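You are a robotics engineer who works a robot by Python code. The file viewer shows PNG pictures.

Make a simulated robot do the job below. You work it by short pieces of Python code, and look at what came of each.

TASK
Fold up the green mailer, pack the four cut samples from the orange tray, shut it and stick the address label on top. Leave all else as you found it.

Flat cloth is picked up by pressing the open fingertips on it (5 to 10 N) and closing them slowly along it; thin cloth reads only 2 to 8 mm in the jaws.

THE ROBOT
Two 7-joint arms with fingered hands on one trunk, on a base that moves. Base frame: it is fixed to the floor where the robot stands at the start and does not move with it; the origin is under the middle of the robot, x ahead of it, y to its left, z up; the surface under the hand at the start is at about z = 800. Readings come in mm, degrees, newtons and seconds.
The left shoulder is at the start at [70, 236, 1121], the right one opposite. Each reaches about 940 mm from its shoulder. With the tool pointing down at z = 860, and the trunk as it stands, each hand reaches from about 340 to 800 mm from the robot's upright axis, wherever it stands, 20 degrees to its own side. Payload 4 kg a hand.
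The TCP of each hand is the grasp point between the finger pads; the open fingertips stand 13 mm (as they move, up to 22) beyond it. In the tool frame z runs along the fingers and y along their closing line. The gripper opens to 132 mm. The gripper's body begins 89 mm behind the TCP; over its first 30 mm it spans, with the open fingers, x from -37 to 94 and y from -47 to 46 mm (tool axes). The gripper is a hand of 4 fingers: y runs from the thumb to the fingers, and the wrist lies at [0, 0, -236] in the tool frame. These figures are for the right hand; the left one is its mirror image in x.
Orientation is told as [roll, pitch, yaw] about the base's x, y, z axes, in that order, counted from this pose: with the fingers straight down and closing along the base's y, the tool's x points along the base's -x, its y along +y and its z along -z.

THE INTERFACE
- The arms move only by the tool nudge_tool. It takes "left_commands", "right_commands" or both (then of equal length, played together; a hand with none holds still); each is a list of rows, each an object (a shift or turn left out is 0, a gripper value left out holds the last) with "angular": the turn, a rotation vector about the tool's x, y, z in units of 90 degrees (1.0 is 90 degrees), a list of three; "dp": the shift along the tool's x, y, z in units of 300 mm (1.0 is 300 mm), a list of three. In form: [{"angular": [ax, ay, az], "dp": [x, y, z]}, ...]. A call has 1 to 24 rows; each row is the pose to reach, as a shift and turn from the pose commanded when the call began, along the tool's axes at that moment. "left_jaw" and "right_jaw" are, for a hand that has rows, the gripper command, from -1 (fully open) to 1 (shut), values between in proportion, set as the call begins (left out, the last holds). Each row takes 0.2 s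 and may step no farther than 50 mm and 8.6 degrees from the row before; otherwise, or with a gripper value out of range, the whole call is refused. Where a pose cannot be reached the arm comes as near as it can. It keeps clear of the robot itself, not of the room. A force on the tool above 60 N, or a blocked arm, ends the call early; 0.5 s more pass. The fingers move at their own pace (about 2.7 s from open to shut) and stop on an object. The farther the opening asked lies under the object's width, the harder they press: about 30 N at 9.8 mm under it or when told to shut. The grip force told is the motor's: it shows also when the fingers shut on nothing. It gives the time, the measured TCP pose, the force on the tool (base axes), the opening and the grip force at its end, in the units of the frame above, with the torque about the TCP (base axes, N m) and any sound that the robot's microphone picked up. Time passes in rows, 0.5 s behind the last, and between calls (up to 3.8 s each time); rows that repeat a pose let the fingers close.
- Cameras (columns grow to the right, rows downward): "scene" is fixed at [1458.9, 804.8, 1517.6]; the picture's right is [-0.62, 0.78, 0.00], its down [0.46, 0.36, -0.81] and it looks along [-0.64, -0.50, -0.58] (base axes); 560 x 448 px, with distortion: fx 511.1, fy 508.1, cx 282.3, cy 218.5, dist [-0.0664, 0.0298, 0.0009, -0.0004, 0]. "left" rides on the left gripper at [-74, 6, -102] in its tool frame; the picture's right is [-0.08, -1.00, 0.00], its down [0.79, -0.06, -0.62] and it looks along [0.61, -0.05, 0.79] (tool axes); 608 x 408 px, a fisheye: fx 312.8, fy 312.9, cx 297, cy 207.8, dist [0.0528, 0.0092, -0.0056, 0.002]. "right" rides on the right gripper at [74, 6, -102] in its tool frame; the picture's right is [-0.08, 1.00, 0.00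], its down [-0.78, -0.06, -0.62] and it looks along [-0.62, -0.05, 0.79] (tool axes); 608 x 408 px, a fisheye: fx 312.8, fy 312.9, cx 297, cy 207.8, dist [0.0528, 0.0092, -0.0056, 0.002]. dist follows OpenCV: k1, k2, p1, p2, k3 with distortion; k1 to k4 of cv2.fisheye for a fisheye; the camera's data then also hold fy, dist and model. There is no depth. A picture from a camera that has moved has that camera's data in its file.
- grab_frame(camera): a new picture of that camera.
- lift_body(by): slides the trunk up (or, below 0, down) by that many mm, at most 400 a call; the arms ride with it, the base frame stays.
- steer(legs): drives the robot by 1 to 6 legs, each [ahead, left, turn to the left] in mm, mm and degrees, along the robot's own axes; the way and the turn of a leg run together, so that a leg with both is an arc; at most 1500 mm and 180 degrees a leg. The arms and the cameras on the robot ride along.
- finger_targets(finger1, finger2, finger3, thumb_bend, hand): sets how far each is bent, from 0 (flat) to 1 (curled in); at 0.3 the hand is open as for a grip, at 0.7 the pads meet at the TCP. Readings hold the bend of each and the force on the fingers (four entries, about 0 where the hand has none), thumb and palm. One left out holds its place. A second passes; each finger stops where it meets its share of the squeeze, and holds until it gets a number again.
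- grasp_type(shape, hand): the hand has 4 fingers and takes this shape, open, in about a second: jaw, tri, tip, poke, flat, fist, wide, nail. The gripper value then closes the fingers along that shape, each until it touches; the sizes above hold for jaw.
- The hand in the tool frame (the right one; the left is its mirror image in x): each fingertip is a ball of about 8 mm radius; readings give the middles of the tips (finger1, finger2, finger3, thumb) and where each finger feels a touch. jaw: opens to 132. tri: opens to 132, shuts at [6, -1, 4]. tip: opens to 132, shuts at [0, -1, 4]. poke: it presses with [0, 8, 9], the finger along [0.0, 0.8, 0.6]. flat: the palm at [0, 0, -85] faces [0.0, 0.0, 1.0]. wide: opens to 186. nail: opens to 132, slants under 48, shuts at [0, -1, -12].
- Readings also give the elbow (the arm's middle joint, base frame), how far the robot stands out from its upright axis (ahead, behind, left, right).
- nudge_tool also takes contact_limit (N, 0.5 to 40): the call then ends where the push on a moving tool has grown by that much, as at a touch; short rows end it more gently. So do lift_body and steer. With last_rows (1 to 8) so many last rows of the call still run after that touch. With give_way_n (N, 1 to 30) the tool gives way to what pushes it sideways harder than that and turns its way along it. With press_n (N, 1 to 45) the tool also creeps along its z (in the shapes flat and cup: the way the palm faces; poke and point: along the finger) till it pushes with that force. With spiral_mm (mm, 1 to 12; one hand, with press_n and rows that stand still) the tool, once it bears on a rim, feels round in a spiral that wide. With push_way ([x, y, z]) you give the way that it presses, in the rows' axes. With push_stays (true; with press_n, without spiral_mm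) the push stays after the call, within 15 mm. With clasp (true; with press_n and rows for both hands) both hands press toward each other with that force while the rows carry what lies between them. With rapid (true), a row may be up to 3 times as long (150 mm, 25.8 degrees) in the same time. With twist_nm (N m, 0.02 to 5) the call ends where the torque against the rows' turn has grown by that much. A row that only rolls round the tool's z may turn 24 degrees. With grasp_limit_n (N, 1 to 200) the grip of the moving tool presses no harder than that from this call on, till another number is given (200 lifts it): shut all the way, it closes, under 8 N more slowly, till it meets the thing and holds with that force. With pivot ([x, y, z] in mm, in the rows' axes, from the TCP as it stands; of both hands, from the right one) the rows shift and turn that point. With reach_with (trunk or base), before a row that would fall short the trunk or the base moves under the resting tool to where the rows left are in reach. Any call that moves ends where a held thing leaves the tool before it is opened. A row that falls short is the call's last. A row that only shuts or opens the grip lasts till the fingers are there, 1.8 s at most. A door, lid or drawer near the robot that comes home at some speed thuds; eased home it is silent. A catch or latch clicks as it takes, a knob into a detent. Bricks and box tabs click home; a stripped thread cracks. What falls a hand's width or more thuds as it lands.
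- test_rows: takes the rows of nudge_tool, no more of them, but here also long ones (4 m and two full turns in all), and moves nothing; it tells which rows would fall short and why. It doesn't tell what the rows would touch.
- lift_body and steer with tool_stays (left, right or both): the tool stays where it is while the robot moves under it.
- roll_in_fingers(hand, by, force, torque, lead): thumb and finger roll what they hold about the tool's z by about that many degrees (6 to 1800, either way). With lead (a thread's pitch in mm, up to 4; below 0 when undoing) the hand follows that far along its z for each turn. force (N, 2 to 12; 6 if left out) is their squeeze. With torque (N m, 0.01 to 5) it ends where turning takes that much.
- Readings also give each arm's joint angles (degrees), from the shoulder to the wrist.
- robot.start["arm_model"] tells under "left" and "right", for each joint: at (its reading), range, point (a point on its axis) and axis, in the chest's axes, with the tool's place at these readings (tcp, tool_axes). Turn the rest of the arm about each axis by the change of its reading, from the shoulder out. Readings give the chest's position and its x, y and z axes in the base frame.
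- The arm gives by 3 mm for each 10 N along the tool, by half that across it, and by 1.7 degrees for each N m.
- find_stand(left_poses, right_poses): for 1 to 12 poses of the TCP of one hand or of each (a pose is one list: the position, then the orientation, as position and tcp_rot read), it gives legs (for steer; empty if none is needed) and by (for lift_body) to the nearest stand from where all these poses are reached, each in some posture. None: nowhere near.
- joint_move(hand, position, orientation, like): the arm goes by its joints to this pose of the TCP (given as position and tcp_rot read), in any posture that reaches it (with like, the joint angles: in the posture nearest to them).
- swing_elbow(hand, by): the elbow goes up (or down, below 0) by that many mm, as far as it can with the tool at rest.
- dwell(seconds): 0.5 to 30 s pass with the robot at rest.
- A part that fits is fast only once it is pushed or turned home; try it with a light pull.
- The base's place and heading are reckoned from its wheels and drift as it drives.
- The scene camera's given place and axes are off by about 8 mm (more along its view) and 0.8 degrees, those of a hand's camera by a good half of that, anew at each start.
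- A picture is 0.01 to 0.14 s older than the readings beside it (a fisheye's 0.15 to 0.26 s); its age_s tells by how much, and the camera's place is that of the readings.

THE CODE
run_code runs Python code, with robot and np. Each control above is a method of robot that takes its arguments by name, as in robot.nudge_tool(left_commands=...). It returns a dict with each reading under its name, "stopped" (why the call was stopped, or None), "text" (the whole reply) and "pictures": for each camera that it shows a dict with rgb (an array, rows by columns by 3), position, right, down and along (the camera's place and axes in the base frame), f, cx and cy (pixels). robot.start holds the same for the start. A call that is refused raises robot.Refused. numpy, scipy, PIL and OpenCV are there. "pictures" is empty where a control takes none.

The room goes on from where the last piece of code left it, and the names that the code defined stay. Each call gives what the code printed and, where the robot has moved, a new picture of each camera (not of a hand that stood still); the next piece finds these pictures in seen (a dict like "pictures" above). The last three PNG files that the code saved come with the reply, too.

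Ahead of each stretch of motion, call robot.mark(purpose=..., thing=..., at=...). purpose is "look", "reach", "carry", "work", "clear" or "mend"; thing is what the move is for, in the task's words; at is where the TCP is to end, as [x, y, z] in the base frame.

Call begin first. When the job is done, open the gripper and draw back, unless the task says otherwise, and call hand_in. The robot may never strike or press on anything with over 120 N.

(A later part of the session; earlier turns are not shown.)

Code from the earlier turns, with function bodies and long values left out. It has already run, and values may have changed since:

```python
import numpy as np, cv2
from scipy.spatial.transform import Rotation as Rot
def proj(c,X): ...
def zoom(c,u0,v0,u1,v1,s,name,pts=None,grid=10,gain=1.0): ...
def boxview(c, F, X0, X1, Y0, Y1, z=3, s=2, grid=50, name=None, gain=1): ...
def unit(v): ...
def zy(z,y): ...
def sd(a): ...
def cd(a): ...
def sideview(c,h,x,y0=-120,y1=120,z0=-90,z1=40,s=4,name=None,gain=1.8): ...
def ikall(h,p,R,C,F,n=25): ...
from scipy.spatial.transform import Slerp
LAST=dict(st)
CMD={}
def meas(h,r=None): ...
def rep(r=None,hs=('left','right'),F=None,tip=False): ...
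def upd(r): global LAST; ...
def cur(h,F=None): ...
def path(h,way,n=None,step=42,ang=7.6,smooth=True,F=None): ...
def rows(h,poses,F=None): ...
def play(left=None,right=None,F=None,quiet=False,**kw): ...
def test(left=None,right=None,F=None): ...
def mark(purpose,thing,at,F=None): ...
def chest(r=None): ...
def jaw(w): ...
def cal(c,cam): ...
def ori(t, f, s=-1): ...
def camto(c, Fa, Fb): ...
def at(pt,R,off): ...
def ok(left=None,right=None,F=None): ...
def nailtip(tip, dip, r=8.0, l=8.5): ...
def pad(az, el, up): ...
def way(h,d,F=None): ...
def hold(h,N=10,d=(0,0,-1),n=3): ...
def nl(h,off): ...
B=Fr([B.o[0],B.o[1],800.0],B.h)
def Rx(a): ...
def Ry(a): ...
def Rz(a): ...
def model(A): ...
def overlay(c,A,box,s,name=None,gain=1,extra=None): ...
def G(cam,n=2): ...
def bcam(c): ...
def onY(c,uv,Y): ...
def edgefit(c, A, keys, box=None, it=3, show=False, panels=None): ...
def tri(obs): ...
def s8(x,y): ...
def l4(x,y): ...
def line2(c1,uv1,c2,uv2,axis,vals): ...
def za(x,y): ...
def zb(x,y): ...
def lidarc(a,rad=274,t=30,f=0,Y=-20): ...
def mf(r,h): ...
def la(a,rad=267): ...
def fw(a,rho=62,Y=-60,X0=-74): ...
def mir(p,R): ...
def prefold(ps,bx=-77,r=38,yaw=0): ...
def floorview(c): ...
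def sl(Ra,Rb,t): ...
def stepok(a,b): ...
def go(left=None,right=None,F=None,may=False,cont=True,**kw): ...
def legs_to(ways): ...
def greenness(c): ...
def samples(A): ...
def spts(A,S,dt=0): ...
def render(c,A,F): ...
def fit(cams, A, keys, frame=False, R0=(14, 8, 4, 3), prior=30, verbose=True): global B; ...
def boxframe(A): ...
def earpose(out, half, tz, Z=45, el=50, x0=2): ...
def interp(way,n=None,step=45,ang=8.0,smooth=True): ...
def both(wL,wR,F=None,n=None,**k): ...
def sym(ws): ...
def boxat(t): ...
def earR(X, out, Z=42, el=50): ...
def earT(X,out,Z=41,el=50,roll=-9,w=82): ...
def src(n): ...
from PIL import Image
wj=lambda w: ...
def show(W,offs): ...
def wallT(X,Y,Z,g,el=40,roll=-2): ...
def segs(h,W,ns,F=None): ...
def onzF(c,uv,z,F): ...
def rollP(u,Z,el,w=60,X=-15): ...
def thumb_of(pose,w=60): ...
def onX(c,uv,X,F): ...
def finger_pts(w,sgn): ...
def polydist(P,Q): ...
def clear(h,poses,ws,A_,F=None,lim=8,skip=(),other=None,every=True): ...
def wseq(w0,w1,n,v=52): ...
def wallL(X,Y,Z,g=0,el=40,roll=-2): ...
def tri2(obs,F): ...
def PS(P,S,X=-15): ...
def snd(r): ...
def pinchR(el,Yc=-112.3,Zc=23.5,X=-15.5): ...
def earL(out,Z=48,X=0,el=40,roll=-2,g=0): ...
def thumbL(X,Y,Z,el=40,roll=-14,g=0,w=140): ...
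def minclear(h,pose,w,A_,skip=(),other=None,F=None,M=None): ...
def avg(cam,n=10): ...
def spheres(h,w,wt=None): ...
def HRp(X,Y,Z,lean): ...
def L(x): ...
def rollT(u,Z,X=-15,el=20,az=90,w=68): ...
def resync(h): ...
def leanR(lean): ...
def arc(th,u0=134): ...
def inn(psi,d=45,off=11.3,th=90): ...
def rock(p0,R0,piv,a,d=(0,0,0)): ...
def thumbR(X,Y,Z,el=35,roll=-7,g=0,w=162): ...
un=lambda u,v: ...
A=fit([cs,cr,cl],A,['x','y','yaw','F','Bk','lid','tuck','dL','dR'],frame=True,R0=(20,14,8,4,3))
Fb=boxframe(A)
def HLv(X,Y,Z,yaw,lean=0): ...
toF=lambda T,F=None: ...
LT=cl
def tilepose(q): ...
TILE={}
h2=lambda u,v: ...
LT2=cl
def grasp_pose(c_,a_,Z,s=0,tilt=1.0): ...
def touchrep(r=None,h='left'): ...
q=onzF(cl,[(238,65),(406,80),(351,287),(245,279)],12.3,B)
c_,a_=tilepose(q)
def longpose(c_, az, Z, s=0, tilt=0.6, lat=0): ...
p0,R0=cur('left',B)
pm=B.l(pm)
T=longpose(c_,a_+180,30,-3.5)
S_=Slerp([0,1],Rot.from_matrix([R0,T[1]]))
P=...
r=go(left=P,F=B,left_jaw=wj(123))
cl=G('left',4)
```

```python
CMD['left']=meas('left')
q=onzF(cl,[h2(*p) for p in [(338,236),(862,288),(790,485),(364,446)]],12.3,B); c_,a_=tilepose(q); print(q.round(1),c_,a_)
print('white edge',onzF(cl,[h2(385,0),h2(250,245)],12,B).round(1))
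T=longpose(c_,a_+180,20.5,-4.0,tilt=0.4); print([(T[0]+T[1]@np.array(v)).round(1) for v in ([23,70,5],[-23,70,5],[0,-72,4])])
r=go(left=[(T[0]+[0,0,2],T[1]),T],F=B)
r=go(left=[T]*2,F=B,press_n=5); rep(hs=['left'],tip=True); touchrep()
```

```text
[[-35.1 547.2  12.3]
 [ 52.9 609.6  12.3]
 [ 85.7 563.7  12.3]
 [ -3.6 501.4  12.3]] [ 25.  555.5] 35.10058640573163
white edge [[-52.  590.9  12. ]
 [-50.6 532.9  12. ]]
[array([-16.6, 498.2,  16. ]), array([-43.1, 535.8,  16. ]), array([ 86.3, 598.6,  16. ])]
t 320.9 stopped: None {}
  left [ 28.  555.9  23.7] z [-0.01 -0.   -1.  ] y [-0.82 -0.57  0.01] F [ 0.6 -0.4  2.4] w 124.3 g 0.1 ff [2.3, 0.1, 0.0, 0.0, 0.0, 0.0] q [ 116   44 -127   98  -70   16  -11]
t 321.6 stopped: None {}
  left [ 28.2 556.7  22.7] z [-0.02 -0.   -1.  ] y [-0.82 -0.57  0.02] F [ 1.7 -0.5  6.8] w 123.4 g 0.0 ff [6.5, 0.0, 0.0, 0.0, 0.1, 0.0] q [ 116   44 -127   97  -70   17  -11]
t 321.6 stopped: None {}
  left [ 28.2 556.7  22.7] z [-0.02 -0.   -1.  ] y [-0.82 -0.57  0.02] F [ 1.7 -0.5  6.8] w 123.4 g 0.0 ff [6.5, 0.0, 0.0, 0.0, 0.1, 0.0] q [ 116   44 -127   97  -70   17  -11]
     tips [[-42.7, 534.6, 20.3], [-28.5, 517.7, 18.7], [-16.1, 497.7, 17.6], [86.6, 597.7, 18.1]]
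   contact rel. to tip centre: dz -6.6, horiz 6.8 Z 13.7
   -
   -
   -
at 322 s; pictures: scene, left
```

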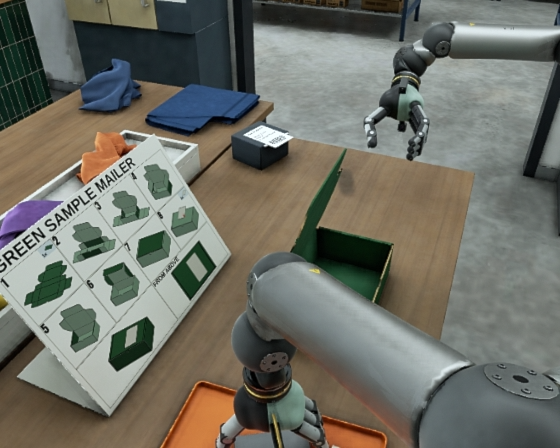

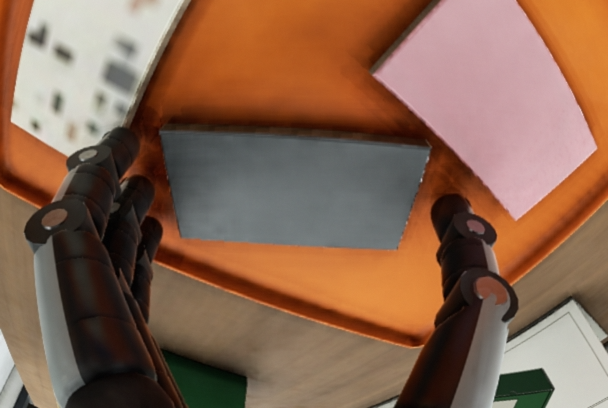

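```python
T=longpose(c_,a_+180,20.5,-4.0,tilt=0.0,lat=2.5); print([(T[0]+T[1]@np.array(v)).round(1) for v in ([23,67.5,5],[-23,67.5,5],[0,-69.5,4])])
r=go(left=[(T[0]+[-0.7,1,5],T[1]),(T[0]+[0,0,5],T[1]),(T[0]+[0,0,1],T[1]),(T[0]+[0,0,-1],T[1])],F=B,left_jaw=wj(118.5))
T=cur('left',B)
r=go(left=[T]*2,F=B,press_n=5); rep(hs=['left'],tip=True); touchrep()
```

```text
[array([-13.1, 497.5,  15.5]), array([-39.6, 535.2,  15.5]), array([ 85.7, 595.1,  16.5])]
t 322.9 stopped: None {}
  left [ 28.  555.4  20. ] z [-0. -0. -1.] y [-0.82 -0.57  0.  ] F [0.6 1.1 0.8] w 116.6 g 0.0 ff [0.4, 0.0, 0.0, 0.0, 0.0, 0.0] q [ 116   45 -127   98  -69   15  -10]
t 323.8 stopped: None {}
  left [ 30.  555.4  16.1] z [-0.   -0.01 -1.  ] y [-0.82 -0.58  0.01] F [ 0.4 -0.1  2.4] w 118.4 g 0.1 ff [0.3, 1.8, 0.4, 0.0, 0.4, 0.1] q [ 115   45 -127   98  -69   15  -11]
t 323.8 stopped: None {}
  left [ 30.  555.4  16.1] z [-0.   -0.01 -1.  ] y [-0.82 -0.58  0.01] F [ 0.4 -0.1  2.4] w 118.4 g 0.1 ff [0.3, 1.8, 0.4, 0.0, 0.4, 0.1] q [ 115   45 -127   98  -69   15  -11]
     tips [[-38.7, 534.8, 10.8], [-24.3, 516.9, 10.0], [-11.5, 498.1, 10.3], [86.6, 595.5, 13.2]]
   contact rel. to tip centre: dz -4.6, horiz 2.6 Z 6.2
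   contact rel. to tip centre: dz -6.4, horiz 5.6 Z 3.7
   -
   contact rel. to tip centre: dz -9.2, horiz 0.9 Z 4.0
at 324 s; pictures: scene, left
```

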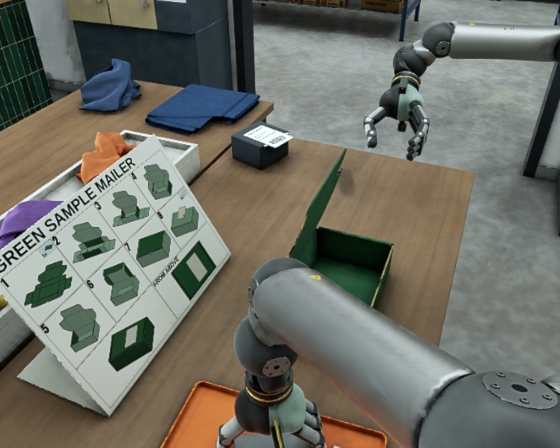

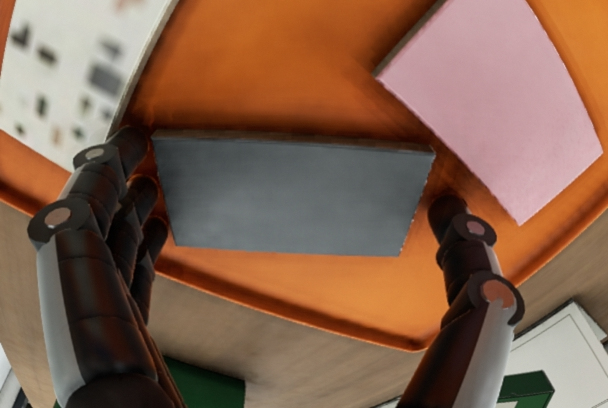

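```python
T=cur('left',B)
r=go(left=[T]*5,F=B,left_jaw=1,grasp_limit_n=12,press_n=3); rep(hs=['left'],tip=True); touchrep(); print(r['left_fingertips'],r['left_touch'])
```

```text
t 325.3 stopped: None {}
  left [ 28.5 555.7  17.9] z [-0.   -0.01 -1.  ] y [-0.82 -0.57  0.01] F [-0.1 -0.6  2.8] w 105.3 g 11.7 ff [4.0, 4.6, 3.3, 0.0, 10.5, 0.0] q [ 115   45 -127   98  -69   15  -11]
t 325.3 stopped: None {}
  left [ 28.5 555.7  17.9] z [-0.   -0.01 -1.  ] y [-0.82 -0.57  0.01] F [-0.1 -0.6  2.8] w 105.3 g 11.7 ff [4.0, 4.6, 3.3, 0.0, 10.5, 0.0] q [ 115   45 -127   98  -69   15  -11]
     tips [[-35.0, 539.2, 13.6], [-20.5, 521.4, 13.2], [-7.8, 502.8, 12.9], [79.8, 592.1, 12.9]]
   contact rel. to tip centre: dz -5.1, horiz 1.9 Z 8.5
   contact rel. to tip centre: dz 0.6, horiz 5.8 Z 13.8
   contact rel. to tip centre: dz -0.5, horiz 4.7 Z 12.4
   contact rel. to tip centre: dz -0.5, horiz 5.9 Z 12.4
[[-22.9, 61.4, 4.5], [0.0, 59.8, 5.0], [22.5, 60.0, 5.4], [-0.3, -62.9, 4.7]] [[-24.8, 61.1, 9.6], [0.0, 54.0, 4.4], [22.6, 55.3, 5.9], [-0.1, -57.0, 5.2]]
at 325 s; pictures: scene, left
```

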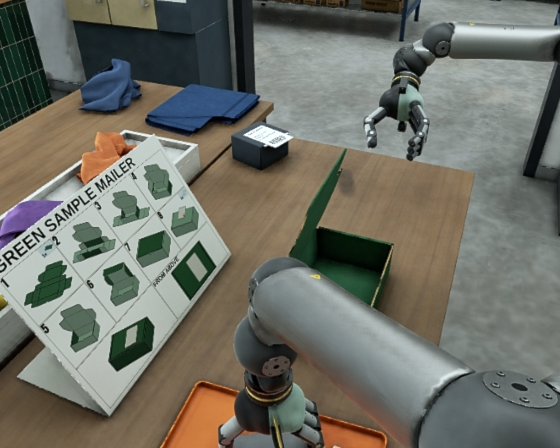

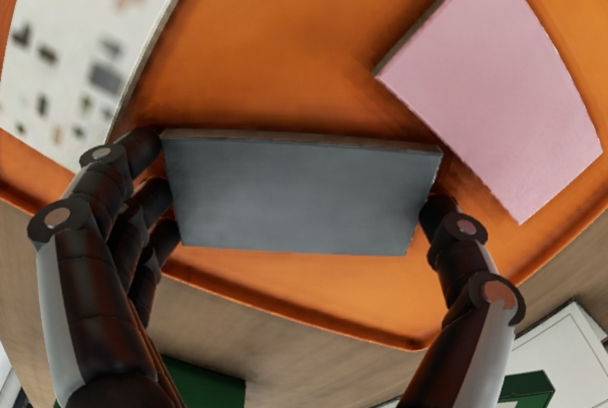

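```python
p0,R0=cur('left',B); pm=B.l(meas('left')[0])
mark('carry','grey sample',[*B.l(Fb.w([-24,0,18]))],B)
r=go(left=[(p0+[0,0,z],R0) for z in (3,9,17,26)],F=B,cont=False,may=True); rep(hs=['left'],tip=True); touchrep(); print(r['left_fingertips'],r.get('left_touch'))
print('cmd',cur('left',B)[0])
```

```text
t 326.6 stopped: None {}
  left [ 28.9 556.2  41.8] z [-0. -0. -1.] y [-0.81 -0.58  0.  ] F [ 0.1  0.6 -1.7] w 103.2 g 12.0 ff [2.4, 5.0, 3.7, 0.1, 10.6, 0.1] q [ 118   45 -126   98  -72   17  -11]
t 326.6 stopped: None {}
  left [ 28.9 556.2  41.8] z [-0. -0. -1.] y [-0.81 -0.58  0.  ] F [ 0.1  0.6 -1.7] w 103.2 g 12.0 ff [2.4, 5.0, 3.7, 0.1, 10.6, 0.1] q [ 118   45 -126   98  -72   17  -11]
     tips [[-33.3, 540.1, 36.1], [-18.8, 521.7, 36.4], [-6.6, 502.8, 37.6], [80.0, 592.9, 36.9]]
   contact rel. to tip centre: dz 0.8, horiz 6.0 Z 36.9
   contact rel. to tip centre: dz 1.3, horiz 5.8 Z 37.7
   contact rel. to tip centre: dz -0.9, horiz 6.7 Z 36.7
   contact rel. to tip centre: dz -1.4, horiz 5.7 Z 35.5
[[-23.1, 60.0, 5.8], [0.3, 58.9, 5.6], [22.8, 59.9, 4.5], [-0.3, -62.9, 4.7]] [[-22.7, 54.0, 5.0], [0.3, 53.1, 4.3], [23.0, 53.2, 5.4], [0.3, -57.2, 6.1]]
cmd [ 28.5 555.8  43.1]
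at 327 s; pictures: scene, left
```

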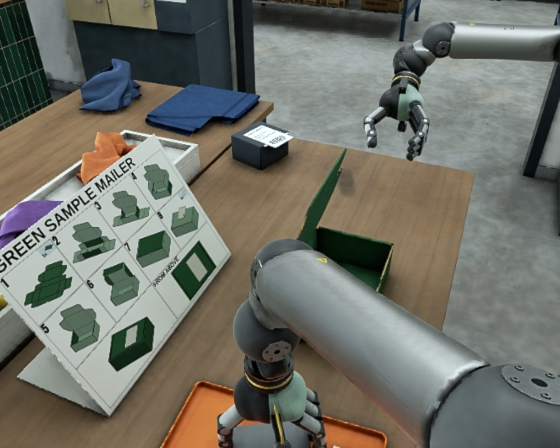

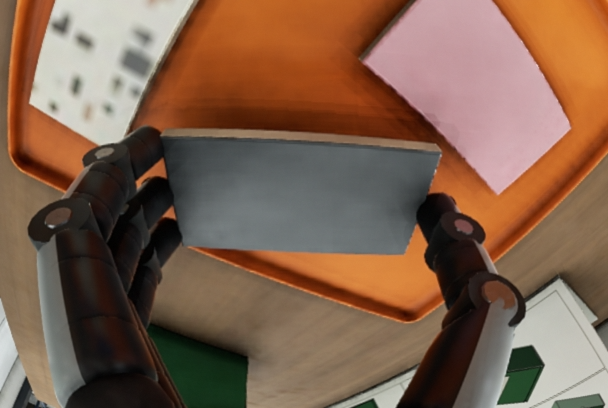

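```python
def overbox(X=-30,Y=0,Z=106): return HLv(X,Y,Z,0)
def carry_path():
    p0,R0=cur('left',Fb); T=overbox(); S_=Slerp([0,1],Rot.from_matrix([R0,T[1]]))
    W=[(np.array([0.75*p0[0]+0.25*-38,0.85*p0[1]+0.15*200,max(p0[2]+25,80)]),S_(0.15).as_matrix()),(np.array([-38,195,112.]),S_(0.7).as_matrix()),(np.array([-37,80,112.]),S_(0.97).as_matrix()),T]
    return path('left',W,F=Fb,step=36,ang=7)
P=carry_path(); clear('left',P,105,A,lim=12,other=[(cur('right',Fb),60)]); 
r=go(left=P,F=Fb,cont=False); touchrep()
cl=G('left',4); cr=G('right',4); cs=G('scene',4); overlay(cl,A,(0,0,608,408),2,'l.png',gain=1.5);
```

```text
0 [ -9 319  73] w105 
1 [-15 301  87] w105 
2 [-22 281  97] w105 
3 [-29 258 104] w105 
4 [-35 233 109] w105 
5 [-38 205 112] w105 
6 [-38 173 112] w105 
7 [-38 138 112] w105 
8 [-37 104 112] w105 
9 [-37  69 112] w105 
10 [-34  34 110] w105 tuck:sidebox 11
11 [-30   0 106] w105 tuck:sidebox 9
t 329.5 stopped: stopped in row 12 (left hand): the held thing left the tool; the commanded pose is now the measured one {}
  left [-30.2  17.5 106.3] z [ 0. -0. -1.] y [-0. -1.  0.] F [ 0.2 -0.1  0.3] w 80.5 g 0.0 ff [0.0, 0.0, 0.0, 0.1, 0.0, 0.0] q [ 118    6 -112   91  -71   28   84]
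Traceback (most recent call last):
  File "code184", line 7, in <module>
    r=go(left=P,F=Fb,cont=False); touchrep()
  File "code62", line 14, in go
    if r['stopped'] and not may and 'contact_limit' not in kw: raise RuntimeError('stopped: '+r['stopped'])
                                                               ^^^^^^^^^^^^^^^^^^^^^^^^^^^^^^^^^^^^^^^^^^^^
RuntimeError: stopped: stopped in row 12 (left hand): the held thing left the tool; the commanded pose is now the measured one
at 330 s; pictures: scene, left
```

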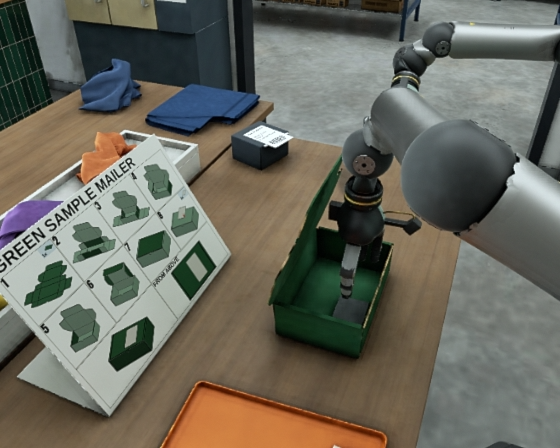

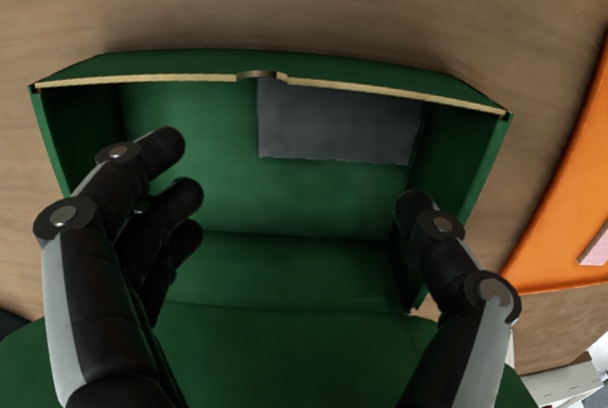

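```python
print(LAST['text'][:600]); print([k for k in LAST if 'hear' in k])
cl=G('left',10); cr=G('right',4); cs=G('scene',4)
A_=fit([cl,cr],A,['x','y','yaw','F','Bk','lid','tuck','dL','dR'],R0=(10,6,4,3))
overlay(cl,A_,(0,0,608,408),2,'l.png',gain=1.8)
zoom(cl,240,55,450,185,6,'a.png',gain=2.2)
print(onzF(cl,[(259,156),(408,164),(257,80)],10.5,boxframe(A_)).round(1))
```

```text
time: 329.5
left_position: [855.8, 463.2, 906.3]
left_tcp_rot: [0.1, 0.1, 107.8]
left_wrist_force: [0.0, -0.2, 0.3]
left_moment: [-0.05, 0.03, -0.03]
left_gripper_width: 80.5
left_gripper_force: 0.0
left_shape: wide
left_bend: [0.44, 0.48, 0.46, 0.45]
left_finger forces: [0.0, 0.0, 0.0, 0.1, 0.0, 0.0]
left_fingertips: [[-22.7, 49.7, 5.0], [0.1, 45.1, 4.6], [22.8, 46.5, 4.5], [0.3, -53.5, 3.7]]
left_joint angles: [118.4, 6.4, -111.9, 91.1, -70.9, 27.8, 84.4]
left_elbow: [1055.2, 668.9, 1281.1]
right_position: [612.3, 381.9, 1028.0]
right_tcp_rot: [0.0, -65.3, 22.1]
right_wrist_force: [0.3, -0.4
[]
{'x': 66.8, 'y': 228.2, 'yaw': 6.0, 'F': 88.8, 'Bk': 81.6, 'lid': 22.7, 'tuck': 4.8, 'dL': -0.3, 'dR': 0.2} n [94, 59] rms 0.96 
[[ -2.9 -11.6  10.5]
 [ -6.9  97.6  10.5]
 [-57.4 -14.4  10.5]]
at 333 s; pictures: l.png, a.png
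```

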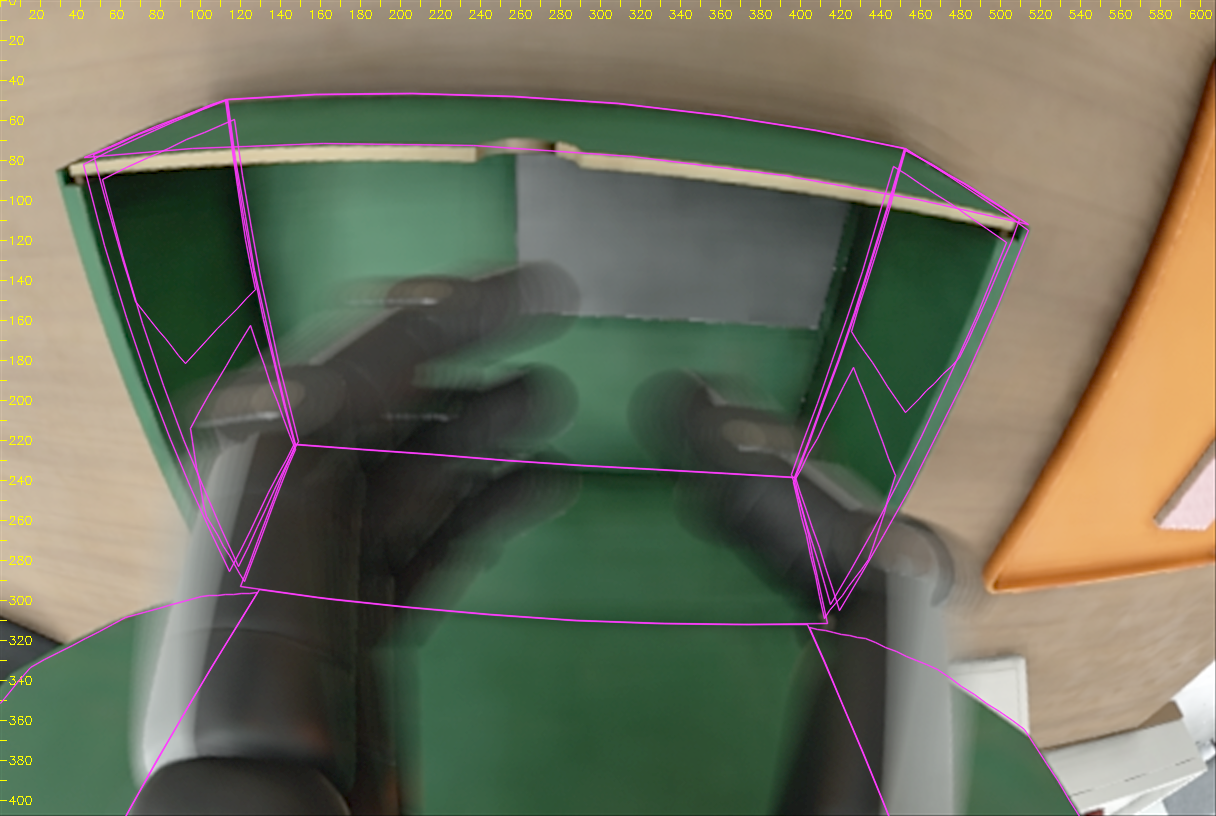

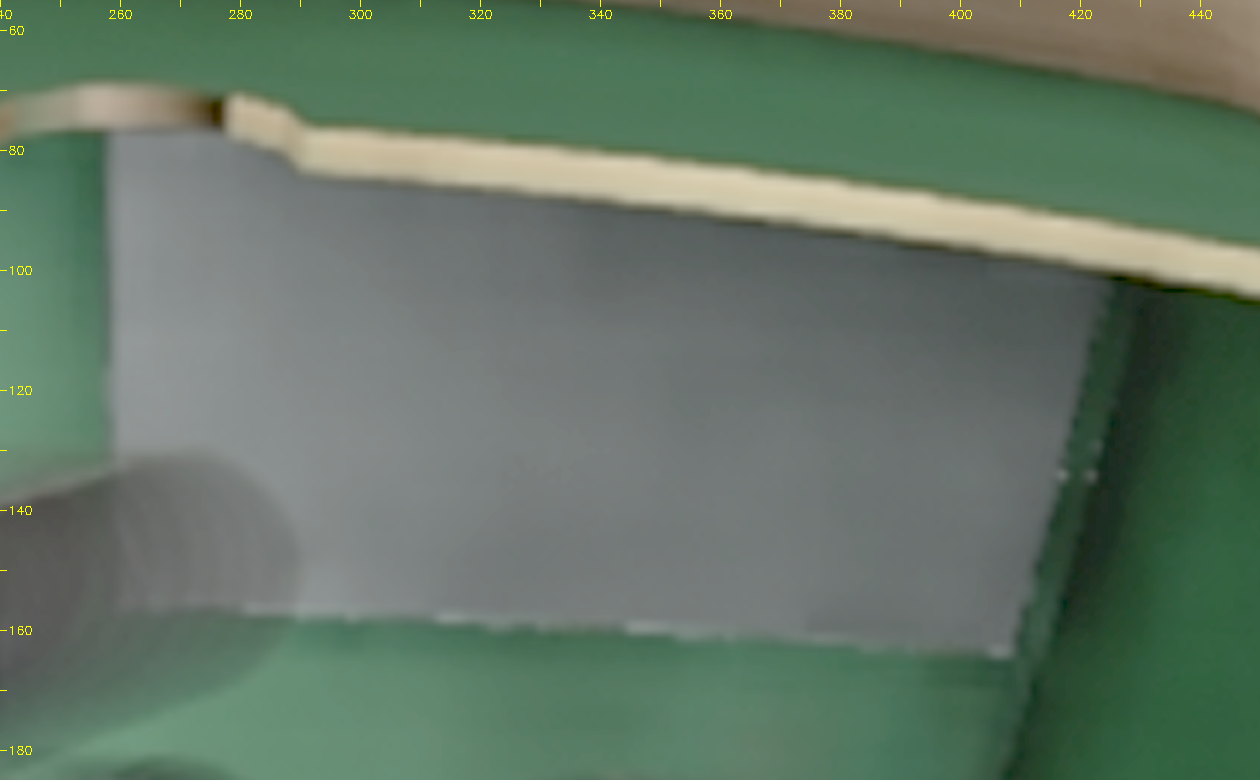

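```python
A=dict(A_,tuck=10); Fb=boxframe(A); CMD['left']=meas('left')
q=onzF(LT2,[(589/2,652/2),(707/2,694/2)],13,B); print(q.round(1))
c_,a_=TILE['pink']; c_=c_+[-1,0]
def to_tray(T,zhi=60):
    T=toF(T); p0,R0=cur('left',Fb); S_=Slerp([0,1],Rot.from_matrix([R0,T[1]]))
    W=[(np.array([-37,90,112.]),S_(0.06).as_matrix()),(np.array([-42,200,110.]),S_(0.35).as_matrix()),(np.array([0.6*T[0][0]-16,0.75*T[0][1]+55,zhi+12]),S_(0.85).as_matrix()),(T[0]+[0,0,14],T[1]),T]
    return W
T=longpose(c_,a_+180,30,0,tilt=0.3)
P=path('left',to_tray(T),F=Fb,step=45,ang=8.2)
clear('left',P,[min(124,14*(i+1)) for i in range(len(P))],A,lim=12,every=False); print(len(P))
mark('reach','pink sample',T[0]+[0,0,-12],B)
r=go(left=P,F=Fb,left_jaw=wj(124)); rep(hs=['left'],tip=True); print(cur('left',B)[0])
cl=G('left',6); Image.fromarray(cl['rgb']).resize((1216,816),Image.BICUBIC).save('l.png')
```

```text
[[123.5 617.1  13. ]
 [120.8 673.9  13. ]]
13
t 335.8 stopped: None {}
  left [ 41.9 408.6  32.5] z [-0.01  0.01 -1.  ] y [-1.    0.05  0.01] F [ 1.  -0.3  0.5] w 124.5 g 0.0 ff [0.0, 0.0, 0.1, 0.0, 0.0, 0.0] q [ 116   43 -133   81  -69   22  -58]
t 335.8 stopped: None {}
  left [ 65.7 638.9  32.5] z [-0.01  0.   -1.  ] y [-1.   -0.06  0.01] F [ 1.  -0.2  0.5] w 124.5 g 0.0 ff [0.0, 0.0, 0.1, 0.0, 0.0, 0.0] q [ 116   43 -133   81  -69   22  -58]
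     tips [[-5.9, 658.3, 27.0], [-4.6, 635.2, 27.5], [-2.2, 611.5, 26.7], [136.6, 642.8, 27.4]]
[ 65.7 638.9  32.5]
at 336 s; pictures: scene, left, l.png
```

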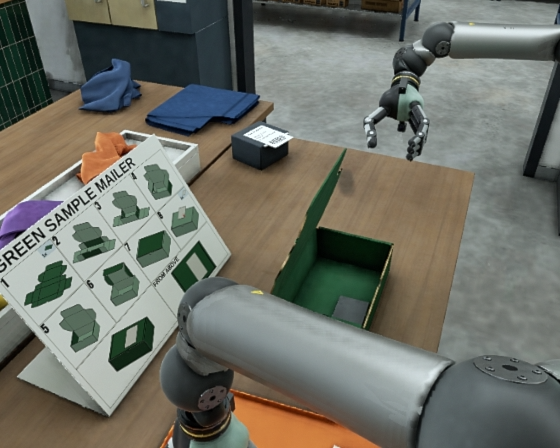

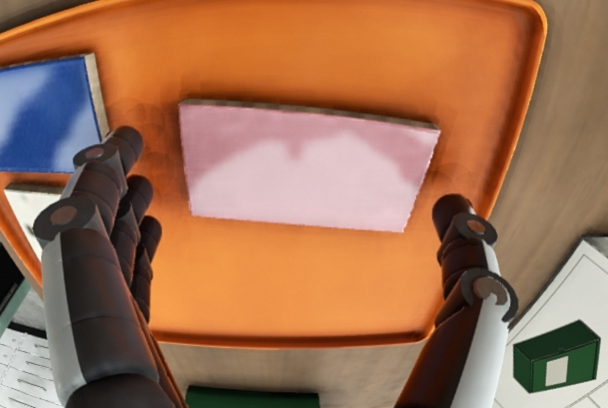

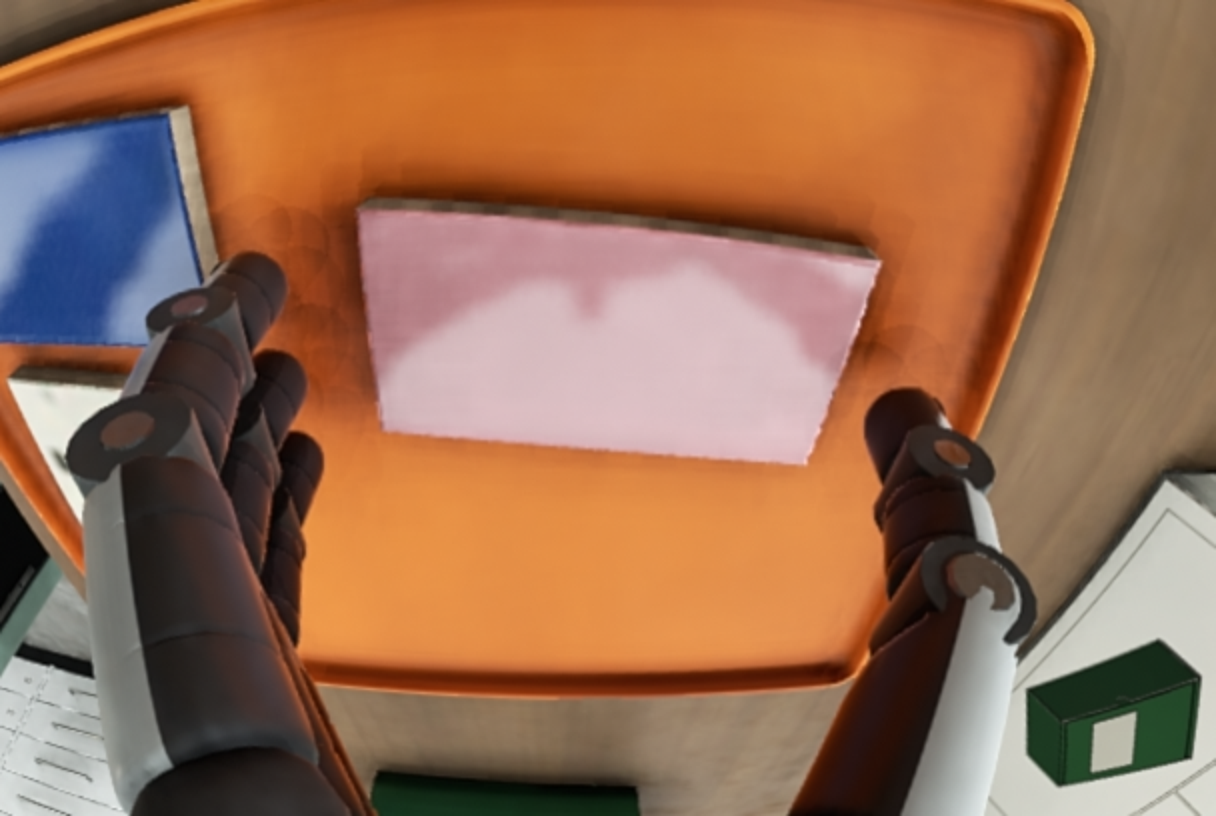

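```python
g=robot.grab_frame(camera='left'); print([k for k in g if k!='pictures'][:12], g.get('left_position'), LAST['left_position'])
q=onzF(cl,[h2(*p) for p in [(358,210),(880,261),(807,464),(384,430)]],12.5,B); c_,a_=tilepose(q); print(q.round(1),c_,a_)
print('blue',onzF(cl,[h2(168,113),h2(202,280)],12.5,B).round(1),'white',onzF(cl,[h2(8,378),h2(120,388)],12.5,B).round(1))
print('rim near',onzF(LT,[h2(950,2),h2(1060,80)],15,B).round(1))
boxview(LT,B,-170,0,590,720,z=13,s=6,grid=10,name='b.png');
```

```text
['stopped', 'text', 'taken'] None [1253.2, 513.0, 832.5]
[[ 13.2 671.7  12.5]
 [122.4 676.8  12.5]
 [125.4 618.9  12.5]
 [ 16.2 614.6  12.5]] [ 69.3 645.5] 2.4618074463969037
blue [[-29.1 691.3  12.5]
 [-26.9 652.6  12.5]] white [[-109.6  615.3   12.5]
 [ -62.8  617.4   12.5]]
rim near [[-133.7  615.    15. ]
 [-144.4  675.1   15. ]]
at 336 s; pictures: b.png
```

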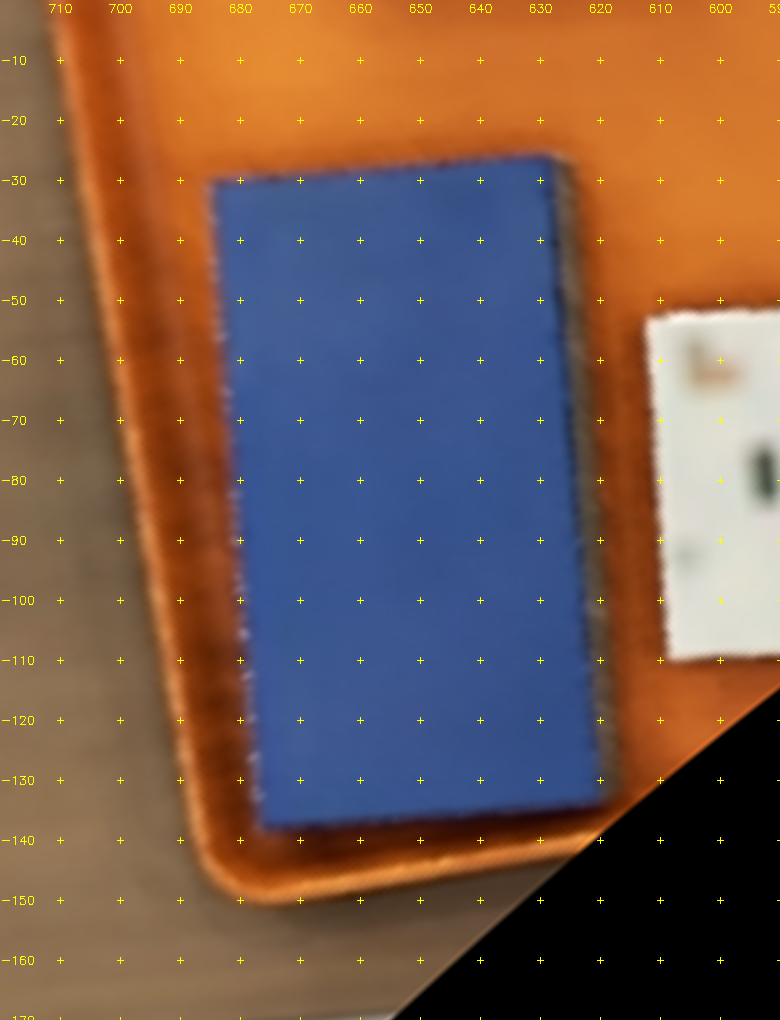

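```python
LT3=cl
# rim height from two views of the far left corner
print(tri2([(LT,h2(752,559)),(LT3,h2(1078,12))],B))
ims=[boxview(c,B,90,230,440,580,z=15,s=5,grid=10) for c in (LT3,)]
cs=G('scene',6)
ims.append(boxview(LT,B,90,230,440,580,z=15,s=5,grid=10))
Image.fromarray(np.hstack(ims)).save('b.png')
ims=[boxview(c,B,100,200,610,760,z=15,s=5,grid=10) for c in (LT3,LT)]
Image.fromarray(np.hstack(ims)).save('a.png')
```

```text
[154.4 741.3   4.2]
at 336 s; pictures: b.png, a.png
```

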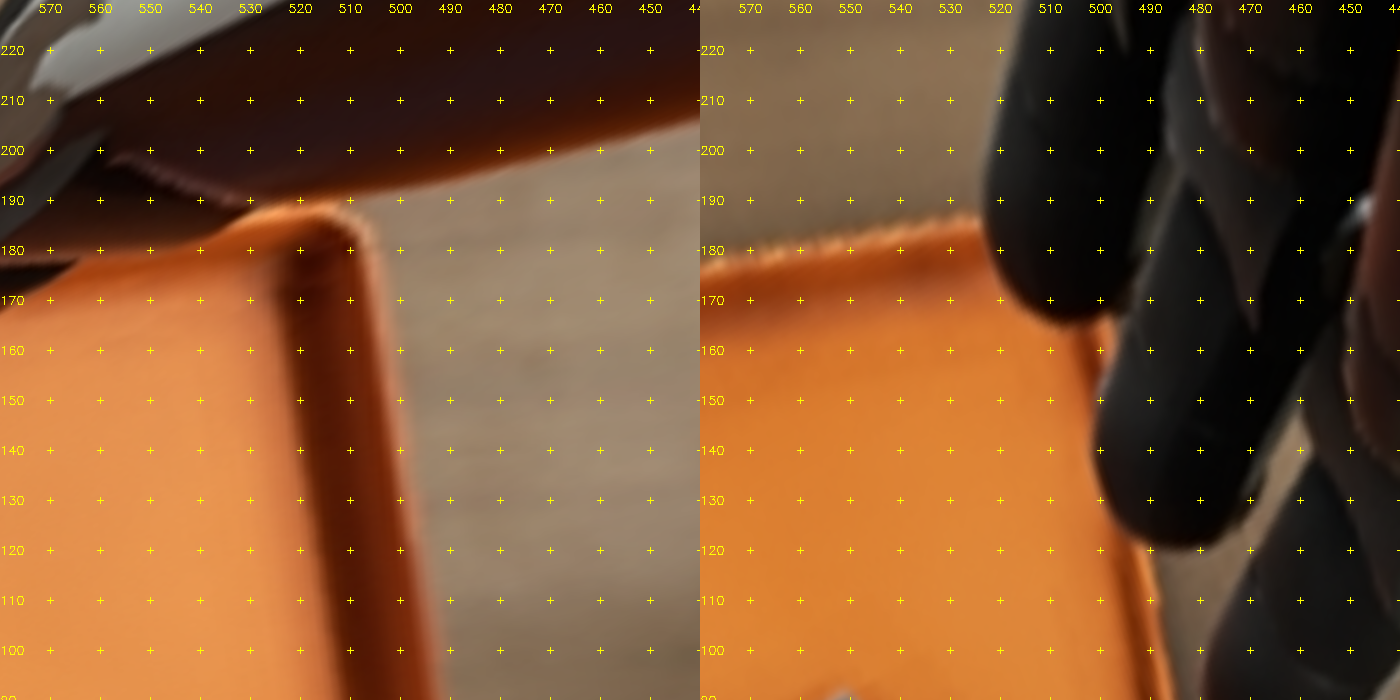

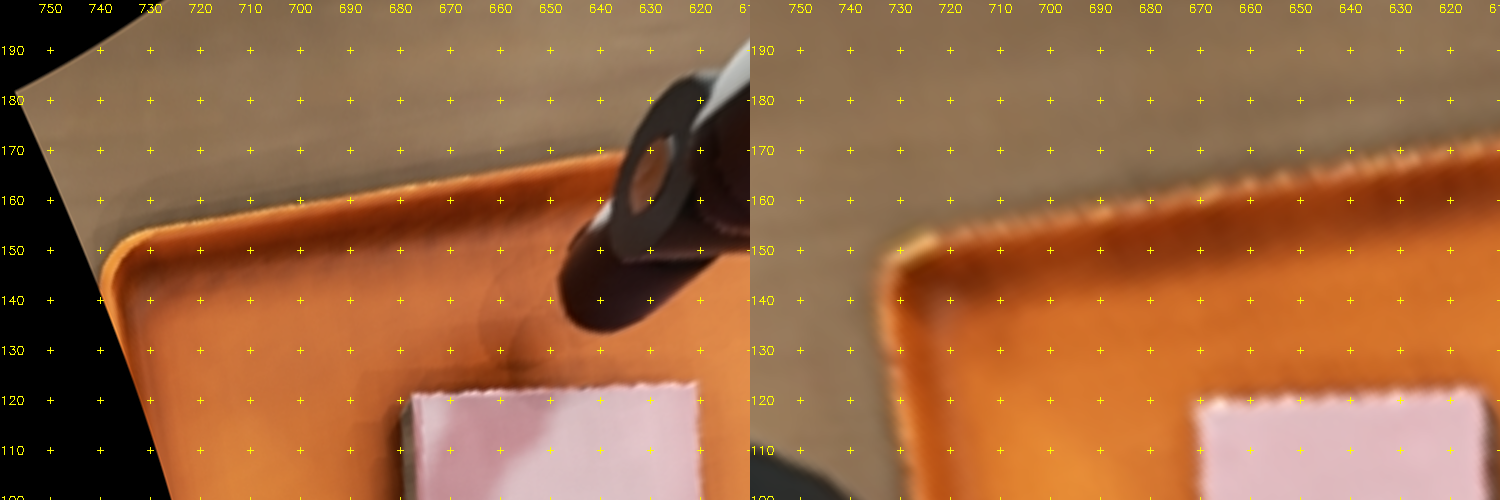

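```python
def settled(h='left'):
    c=robot.grab_frame(camera=h)['pictures'][h]; R=meas(h)[1]
    return np.array(c['position'])-R@np.array([-74 if h=='left' else 74,6,-102.])
print('settled',B.l(settled()))
T=longpose([69,642.5],182.7,20,0,tilt=0.3)
mark('reach','pink sample',T[0],B)
r=go(left=[(T[0]+[0,0,6],T[1]),(T[0]+[0,0,1],T[1]),(T[0]+[0,0,-1],T[1])],F=B,left_jaw=wj(119))
r=go(left=[cur('left',B)]*2,F=B,press_n=5); rep(hs=['left'],tip=True)
r=go(left=[cur('left',B)]*5,F=B,left_jaw=1,grasp_limit_n=10,press_n=4); rep(hs=['left'],tip=True); touchrep()
```

```text
settled [ 66.2 638.2  31.5]
t 336.9 stopped: None {}
  left [ 68.8 642.4  19. ] z [-0.01  0.   -1.  ] y [-1.   -0.05  0.01] F [1.  0.5 1.6] w 118.3 g 0.1 ff [0.0, 0.0, 0.0, 0.1, 1.7, 0.1] q [ 113   44 -130   79  -70   20  -60]
t 337.6 stopped: None {}
  left [ 68.2 643.8  15. ] z [-0.01  0.   -1.  ] y [-1.   -0.05  0.01] F [-0.8  0.3  3.7] w 118.8 g 0.1 ff [0.1, 1.0, 0.3, 0.0, 2.7, 0.1] q [ 113   44 -130   79  -70   20  -60]
t 337.6 stopped: None {}
  left [ 68.2 643.8  15. ] z [-0.01  0.   -1.  ] y [-1.   -0.05  0.01] F [-0.8  0.3  3.7] w 118.8 g 0.1 ff [0.1, 1.0, 0.3, 0.0, 2.7, 0.1] q [ 113   44 -130   79  -70   20  -60]
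     tips [[-0.4, 663.4, 10.2], [-0.1, 639.6, 10.5], [1.5, 617.4, 10.7], [138.4, 647.0, 11.3]]
t 339.1 stopped: None {}
  left [ 67.7 643.2  16.5] z [-0.01  0.   -1.  ] y [-1.   -0.05  0.01] F [-0.9  0.6  4.4] w 103.5 g 9.5 ff [2.7, 2.3, 3.0, 0.0, 6.5, 0.0] q [ 113   44 -130   79  -70   20  -60]
t 339.1 stopped: None {}
  left [ 67.7 643.2  16.5] z [-0.01  0.   -1.  ] y [-1.   -0.05  0.01] F [-0.9  0.6  4.4] w 103.5 g 9.5 ff [2.7, 2.3, 3.0, 0.0, 6.5, 0.0] q [ 113   44 -130   79  -70   20  -60]
     tips [[7.6, 663.3, 12.6], [8.1, 640.3, 12.0], [9.8, 617.4, 11.4], [133.3, 646.4, 12.8]]
   contact rel. to tip centre: dz -5.4, horiz 1.3 Z 7.2
   contact rel. to tip centre: dz -2.0, horiz 4.2 Z 10.1
   contact rel. to tip centre: dz -3.4, horiz 1.9 Z 8.0
   contact rel. to tip centre: dz -2.8, horiz 6.1 Z 10.0
at 339 s; pictures: scene, left
```

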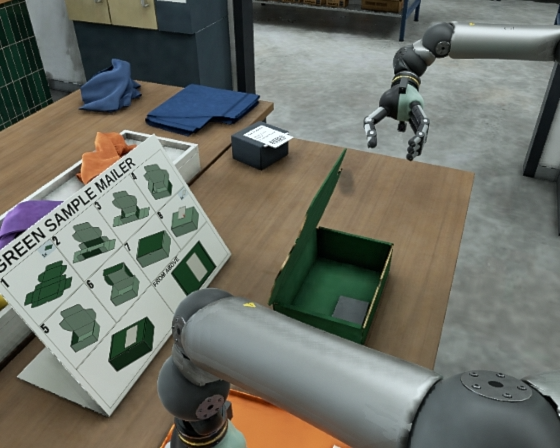

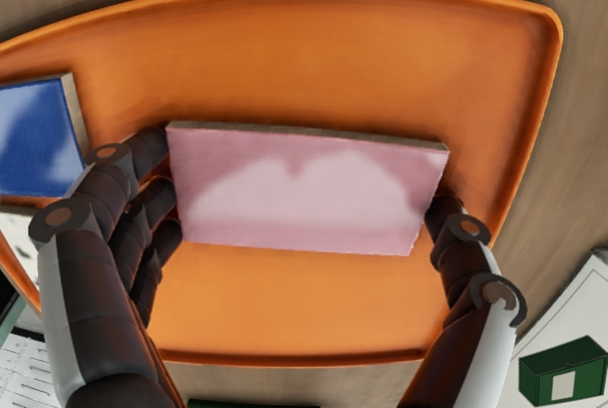

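```python
def tile_in_tool(): 
    f=np.array(LAST['left_fingertips']); return (f[:3,1].mean()+f[3,1])/2
def corner_pose(Z,yo):
    R=zy([0,0,-1],[cd(-126.5),sd(-126.5),0]); return at([175,512.2,Z],R,[0,yo,0])
def seat_path():
    p0,R0=cur('left',B); yo=tile_in_tool(); T=corner_pose(34,yo)
    P=[(p0+[0,0,4],R0),(np.r_[p0[:2],27],R0)]
    P+=interp([P[-1],(np.r_[0.85*p0[:2]+0.15*T[0][:2],35],Slerp([0,1],Rot.from_matrix([R0,T[1]]))(0.15).as_matrix()),T],step=40,ang=8)
    return P+[corner_pose(z,yo) for z in (28,24,21,18)]
P=seat_path(); print(len(P))
mark('carry','pink sample',P[-1][0],B)
c0=G('left',4)
r=go(left=P,F=B,cont=False,may=True); rep(hs=['left'],tip=True); touchrep()
cl=G('left',4); Image.fromarray(cl['rgb']).resize((1216,816),Image.BICUBIC).save('l.png')
```

```text
13
t 342.0 stopped: None {}
  left [174.2 510.2  24.9] z [ 0.01 -0.01 -1.  ] y [-0.59 -0.8   0.  ] F [1.  1.7 9. ] w 100.5 g 10.2 ff [3.1, 3.3, 3.4, 0.1, 11.2, 0.0] q [ 103   19 -122   52  -74   27   -8]
t 342.0 stopped: None {}
  left [174.2 510.2  24.9] z [ 0.01 -0.01 -1.  ] y [-0.59 -0.8   0.  ] F [1.  1.7 9. ] w 100.5 g 10.2 ff [3.1, 3.3, 3.4, 0.1, 11.2, 0.0] q [ 103   19 -122   52  -74   27   -8]
     tips [[122.0, 478.7, 18.9], [141.4, 463.9, 19.8], [158.6, 450.4, 20.2], [213.8, 563.0, 22.2]]
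   contact rel. to tip centre: dz 0.0, horiz 5.6 Z 18.9
   contact rel. to tip centre: dz 0.1, horiz 6.1 Z 19.9
   contact rel. to tip centre: dz 0.1, horiz 6.2 Z 20.3
   contact rel. to tip centre: dz -0.0, horiz 6.7 Z 22.2
at 342 s; pictures: scene, left, l.png
```

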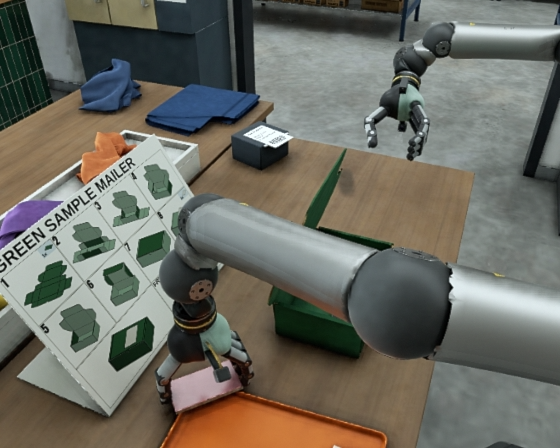

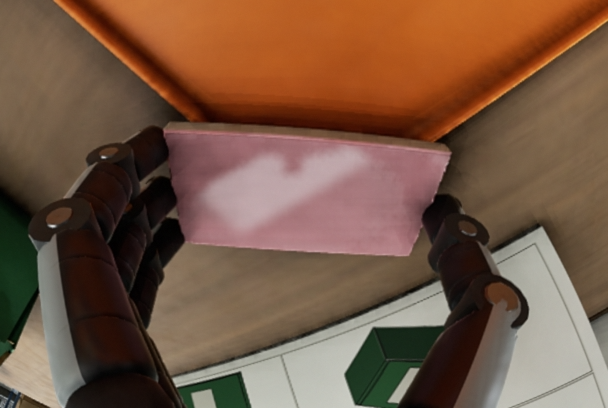

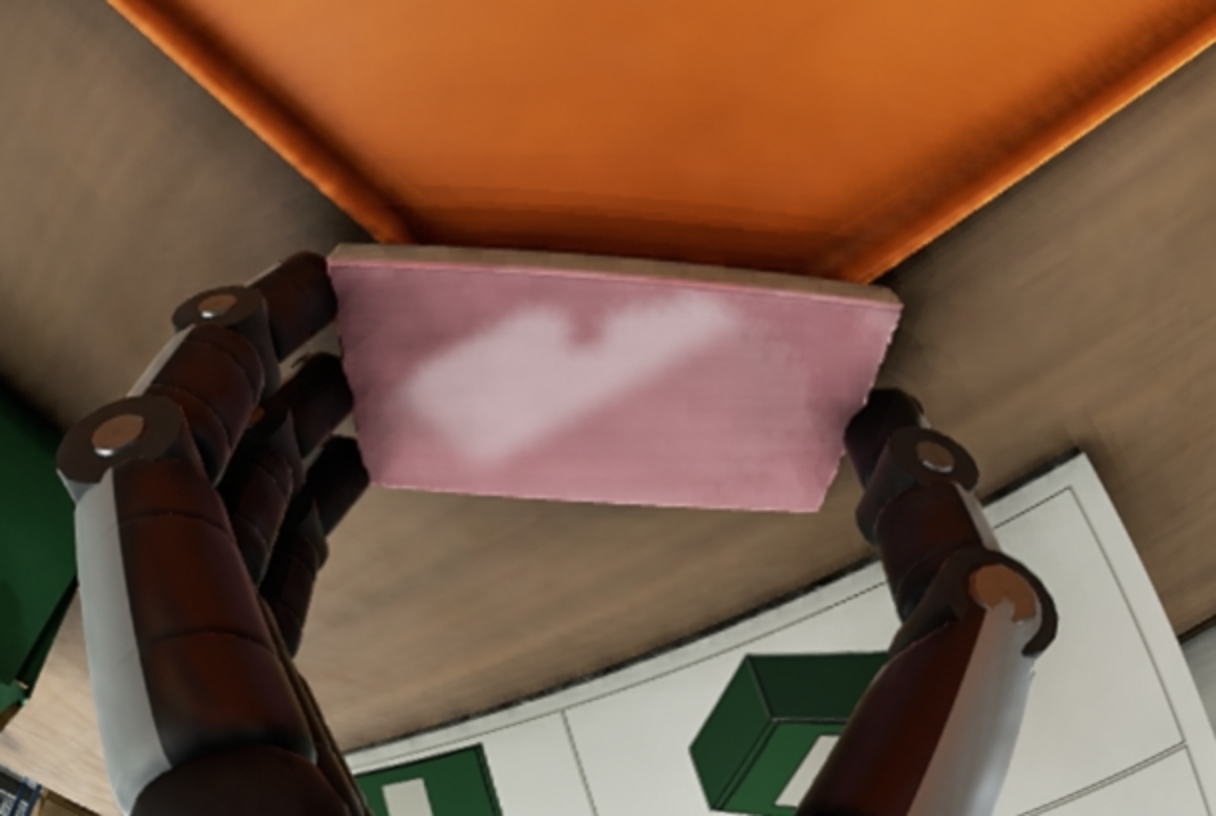

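```python
rep(hs=['left'],tip=True); print('cmd',cur('left',B)[0],'settled',B.l(settled()))
cl=G('left',8)
a=zoom(c0,140,100,220,260,5,None,gain=1.8); b=zoom(cl,140,100,220,260,5,None,gain=1.8); c=zoom(c0,390,120,470,280,5,None,gain=1.8); d=zoom(cl,390,120,470,280,5,None,gain=1.8)
Image.fromarray(np.hstack([a,b,c,d])).save('a.png')
# px per mm of depth at the tile's far corners
p,R=meas('left'); print(proj(cl,np.array([p+R@[28,51,5],p+R@[28,51,0],p+R@[-28,-57,5],p+R@[-28,-57,0]])).round(1))
```

```text
t 342.0 stopped: None {}
  left [174.2 510.2  24.9] z [ 0.01 -0.01 -1.  ] y [-0.59 -0.8   0.  ] F [1.  1.7 9. ] w 100.5 g 10.2 ff [3.1, 3.3, 3.4, 0.1, 11.2, 0.0] q [ 103   19 -122   52  -74   27   -8]
     tips [[122.0, 478.7, 18.9], [141.4, 463.9, 19.8], [158.6, 450.4, 20.2], [213.8, 563.0, 22.2]]
cmd [174.1 509.9  22.2] settled [174.5 509.8  24.9]
[[188.4 244.7]
 [185.7 252.1]
 [445.8 159.6]
 [450.5 165.9]]
at 342 s; pictures: a.png
```

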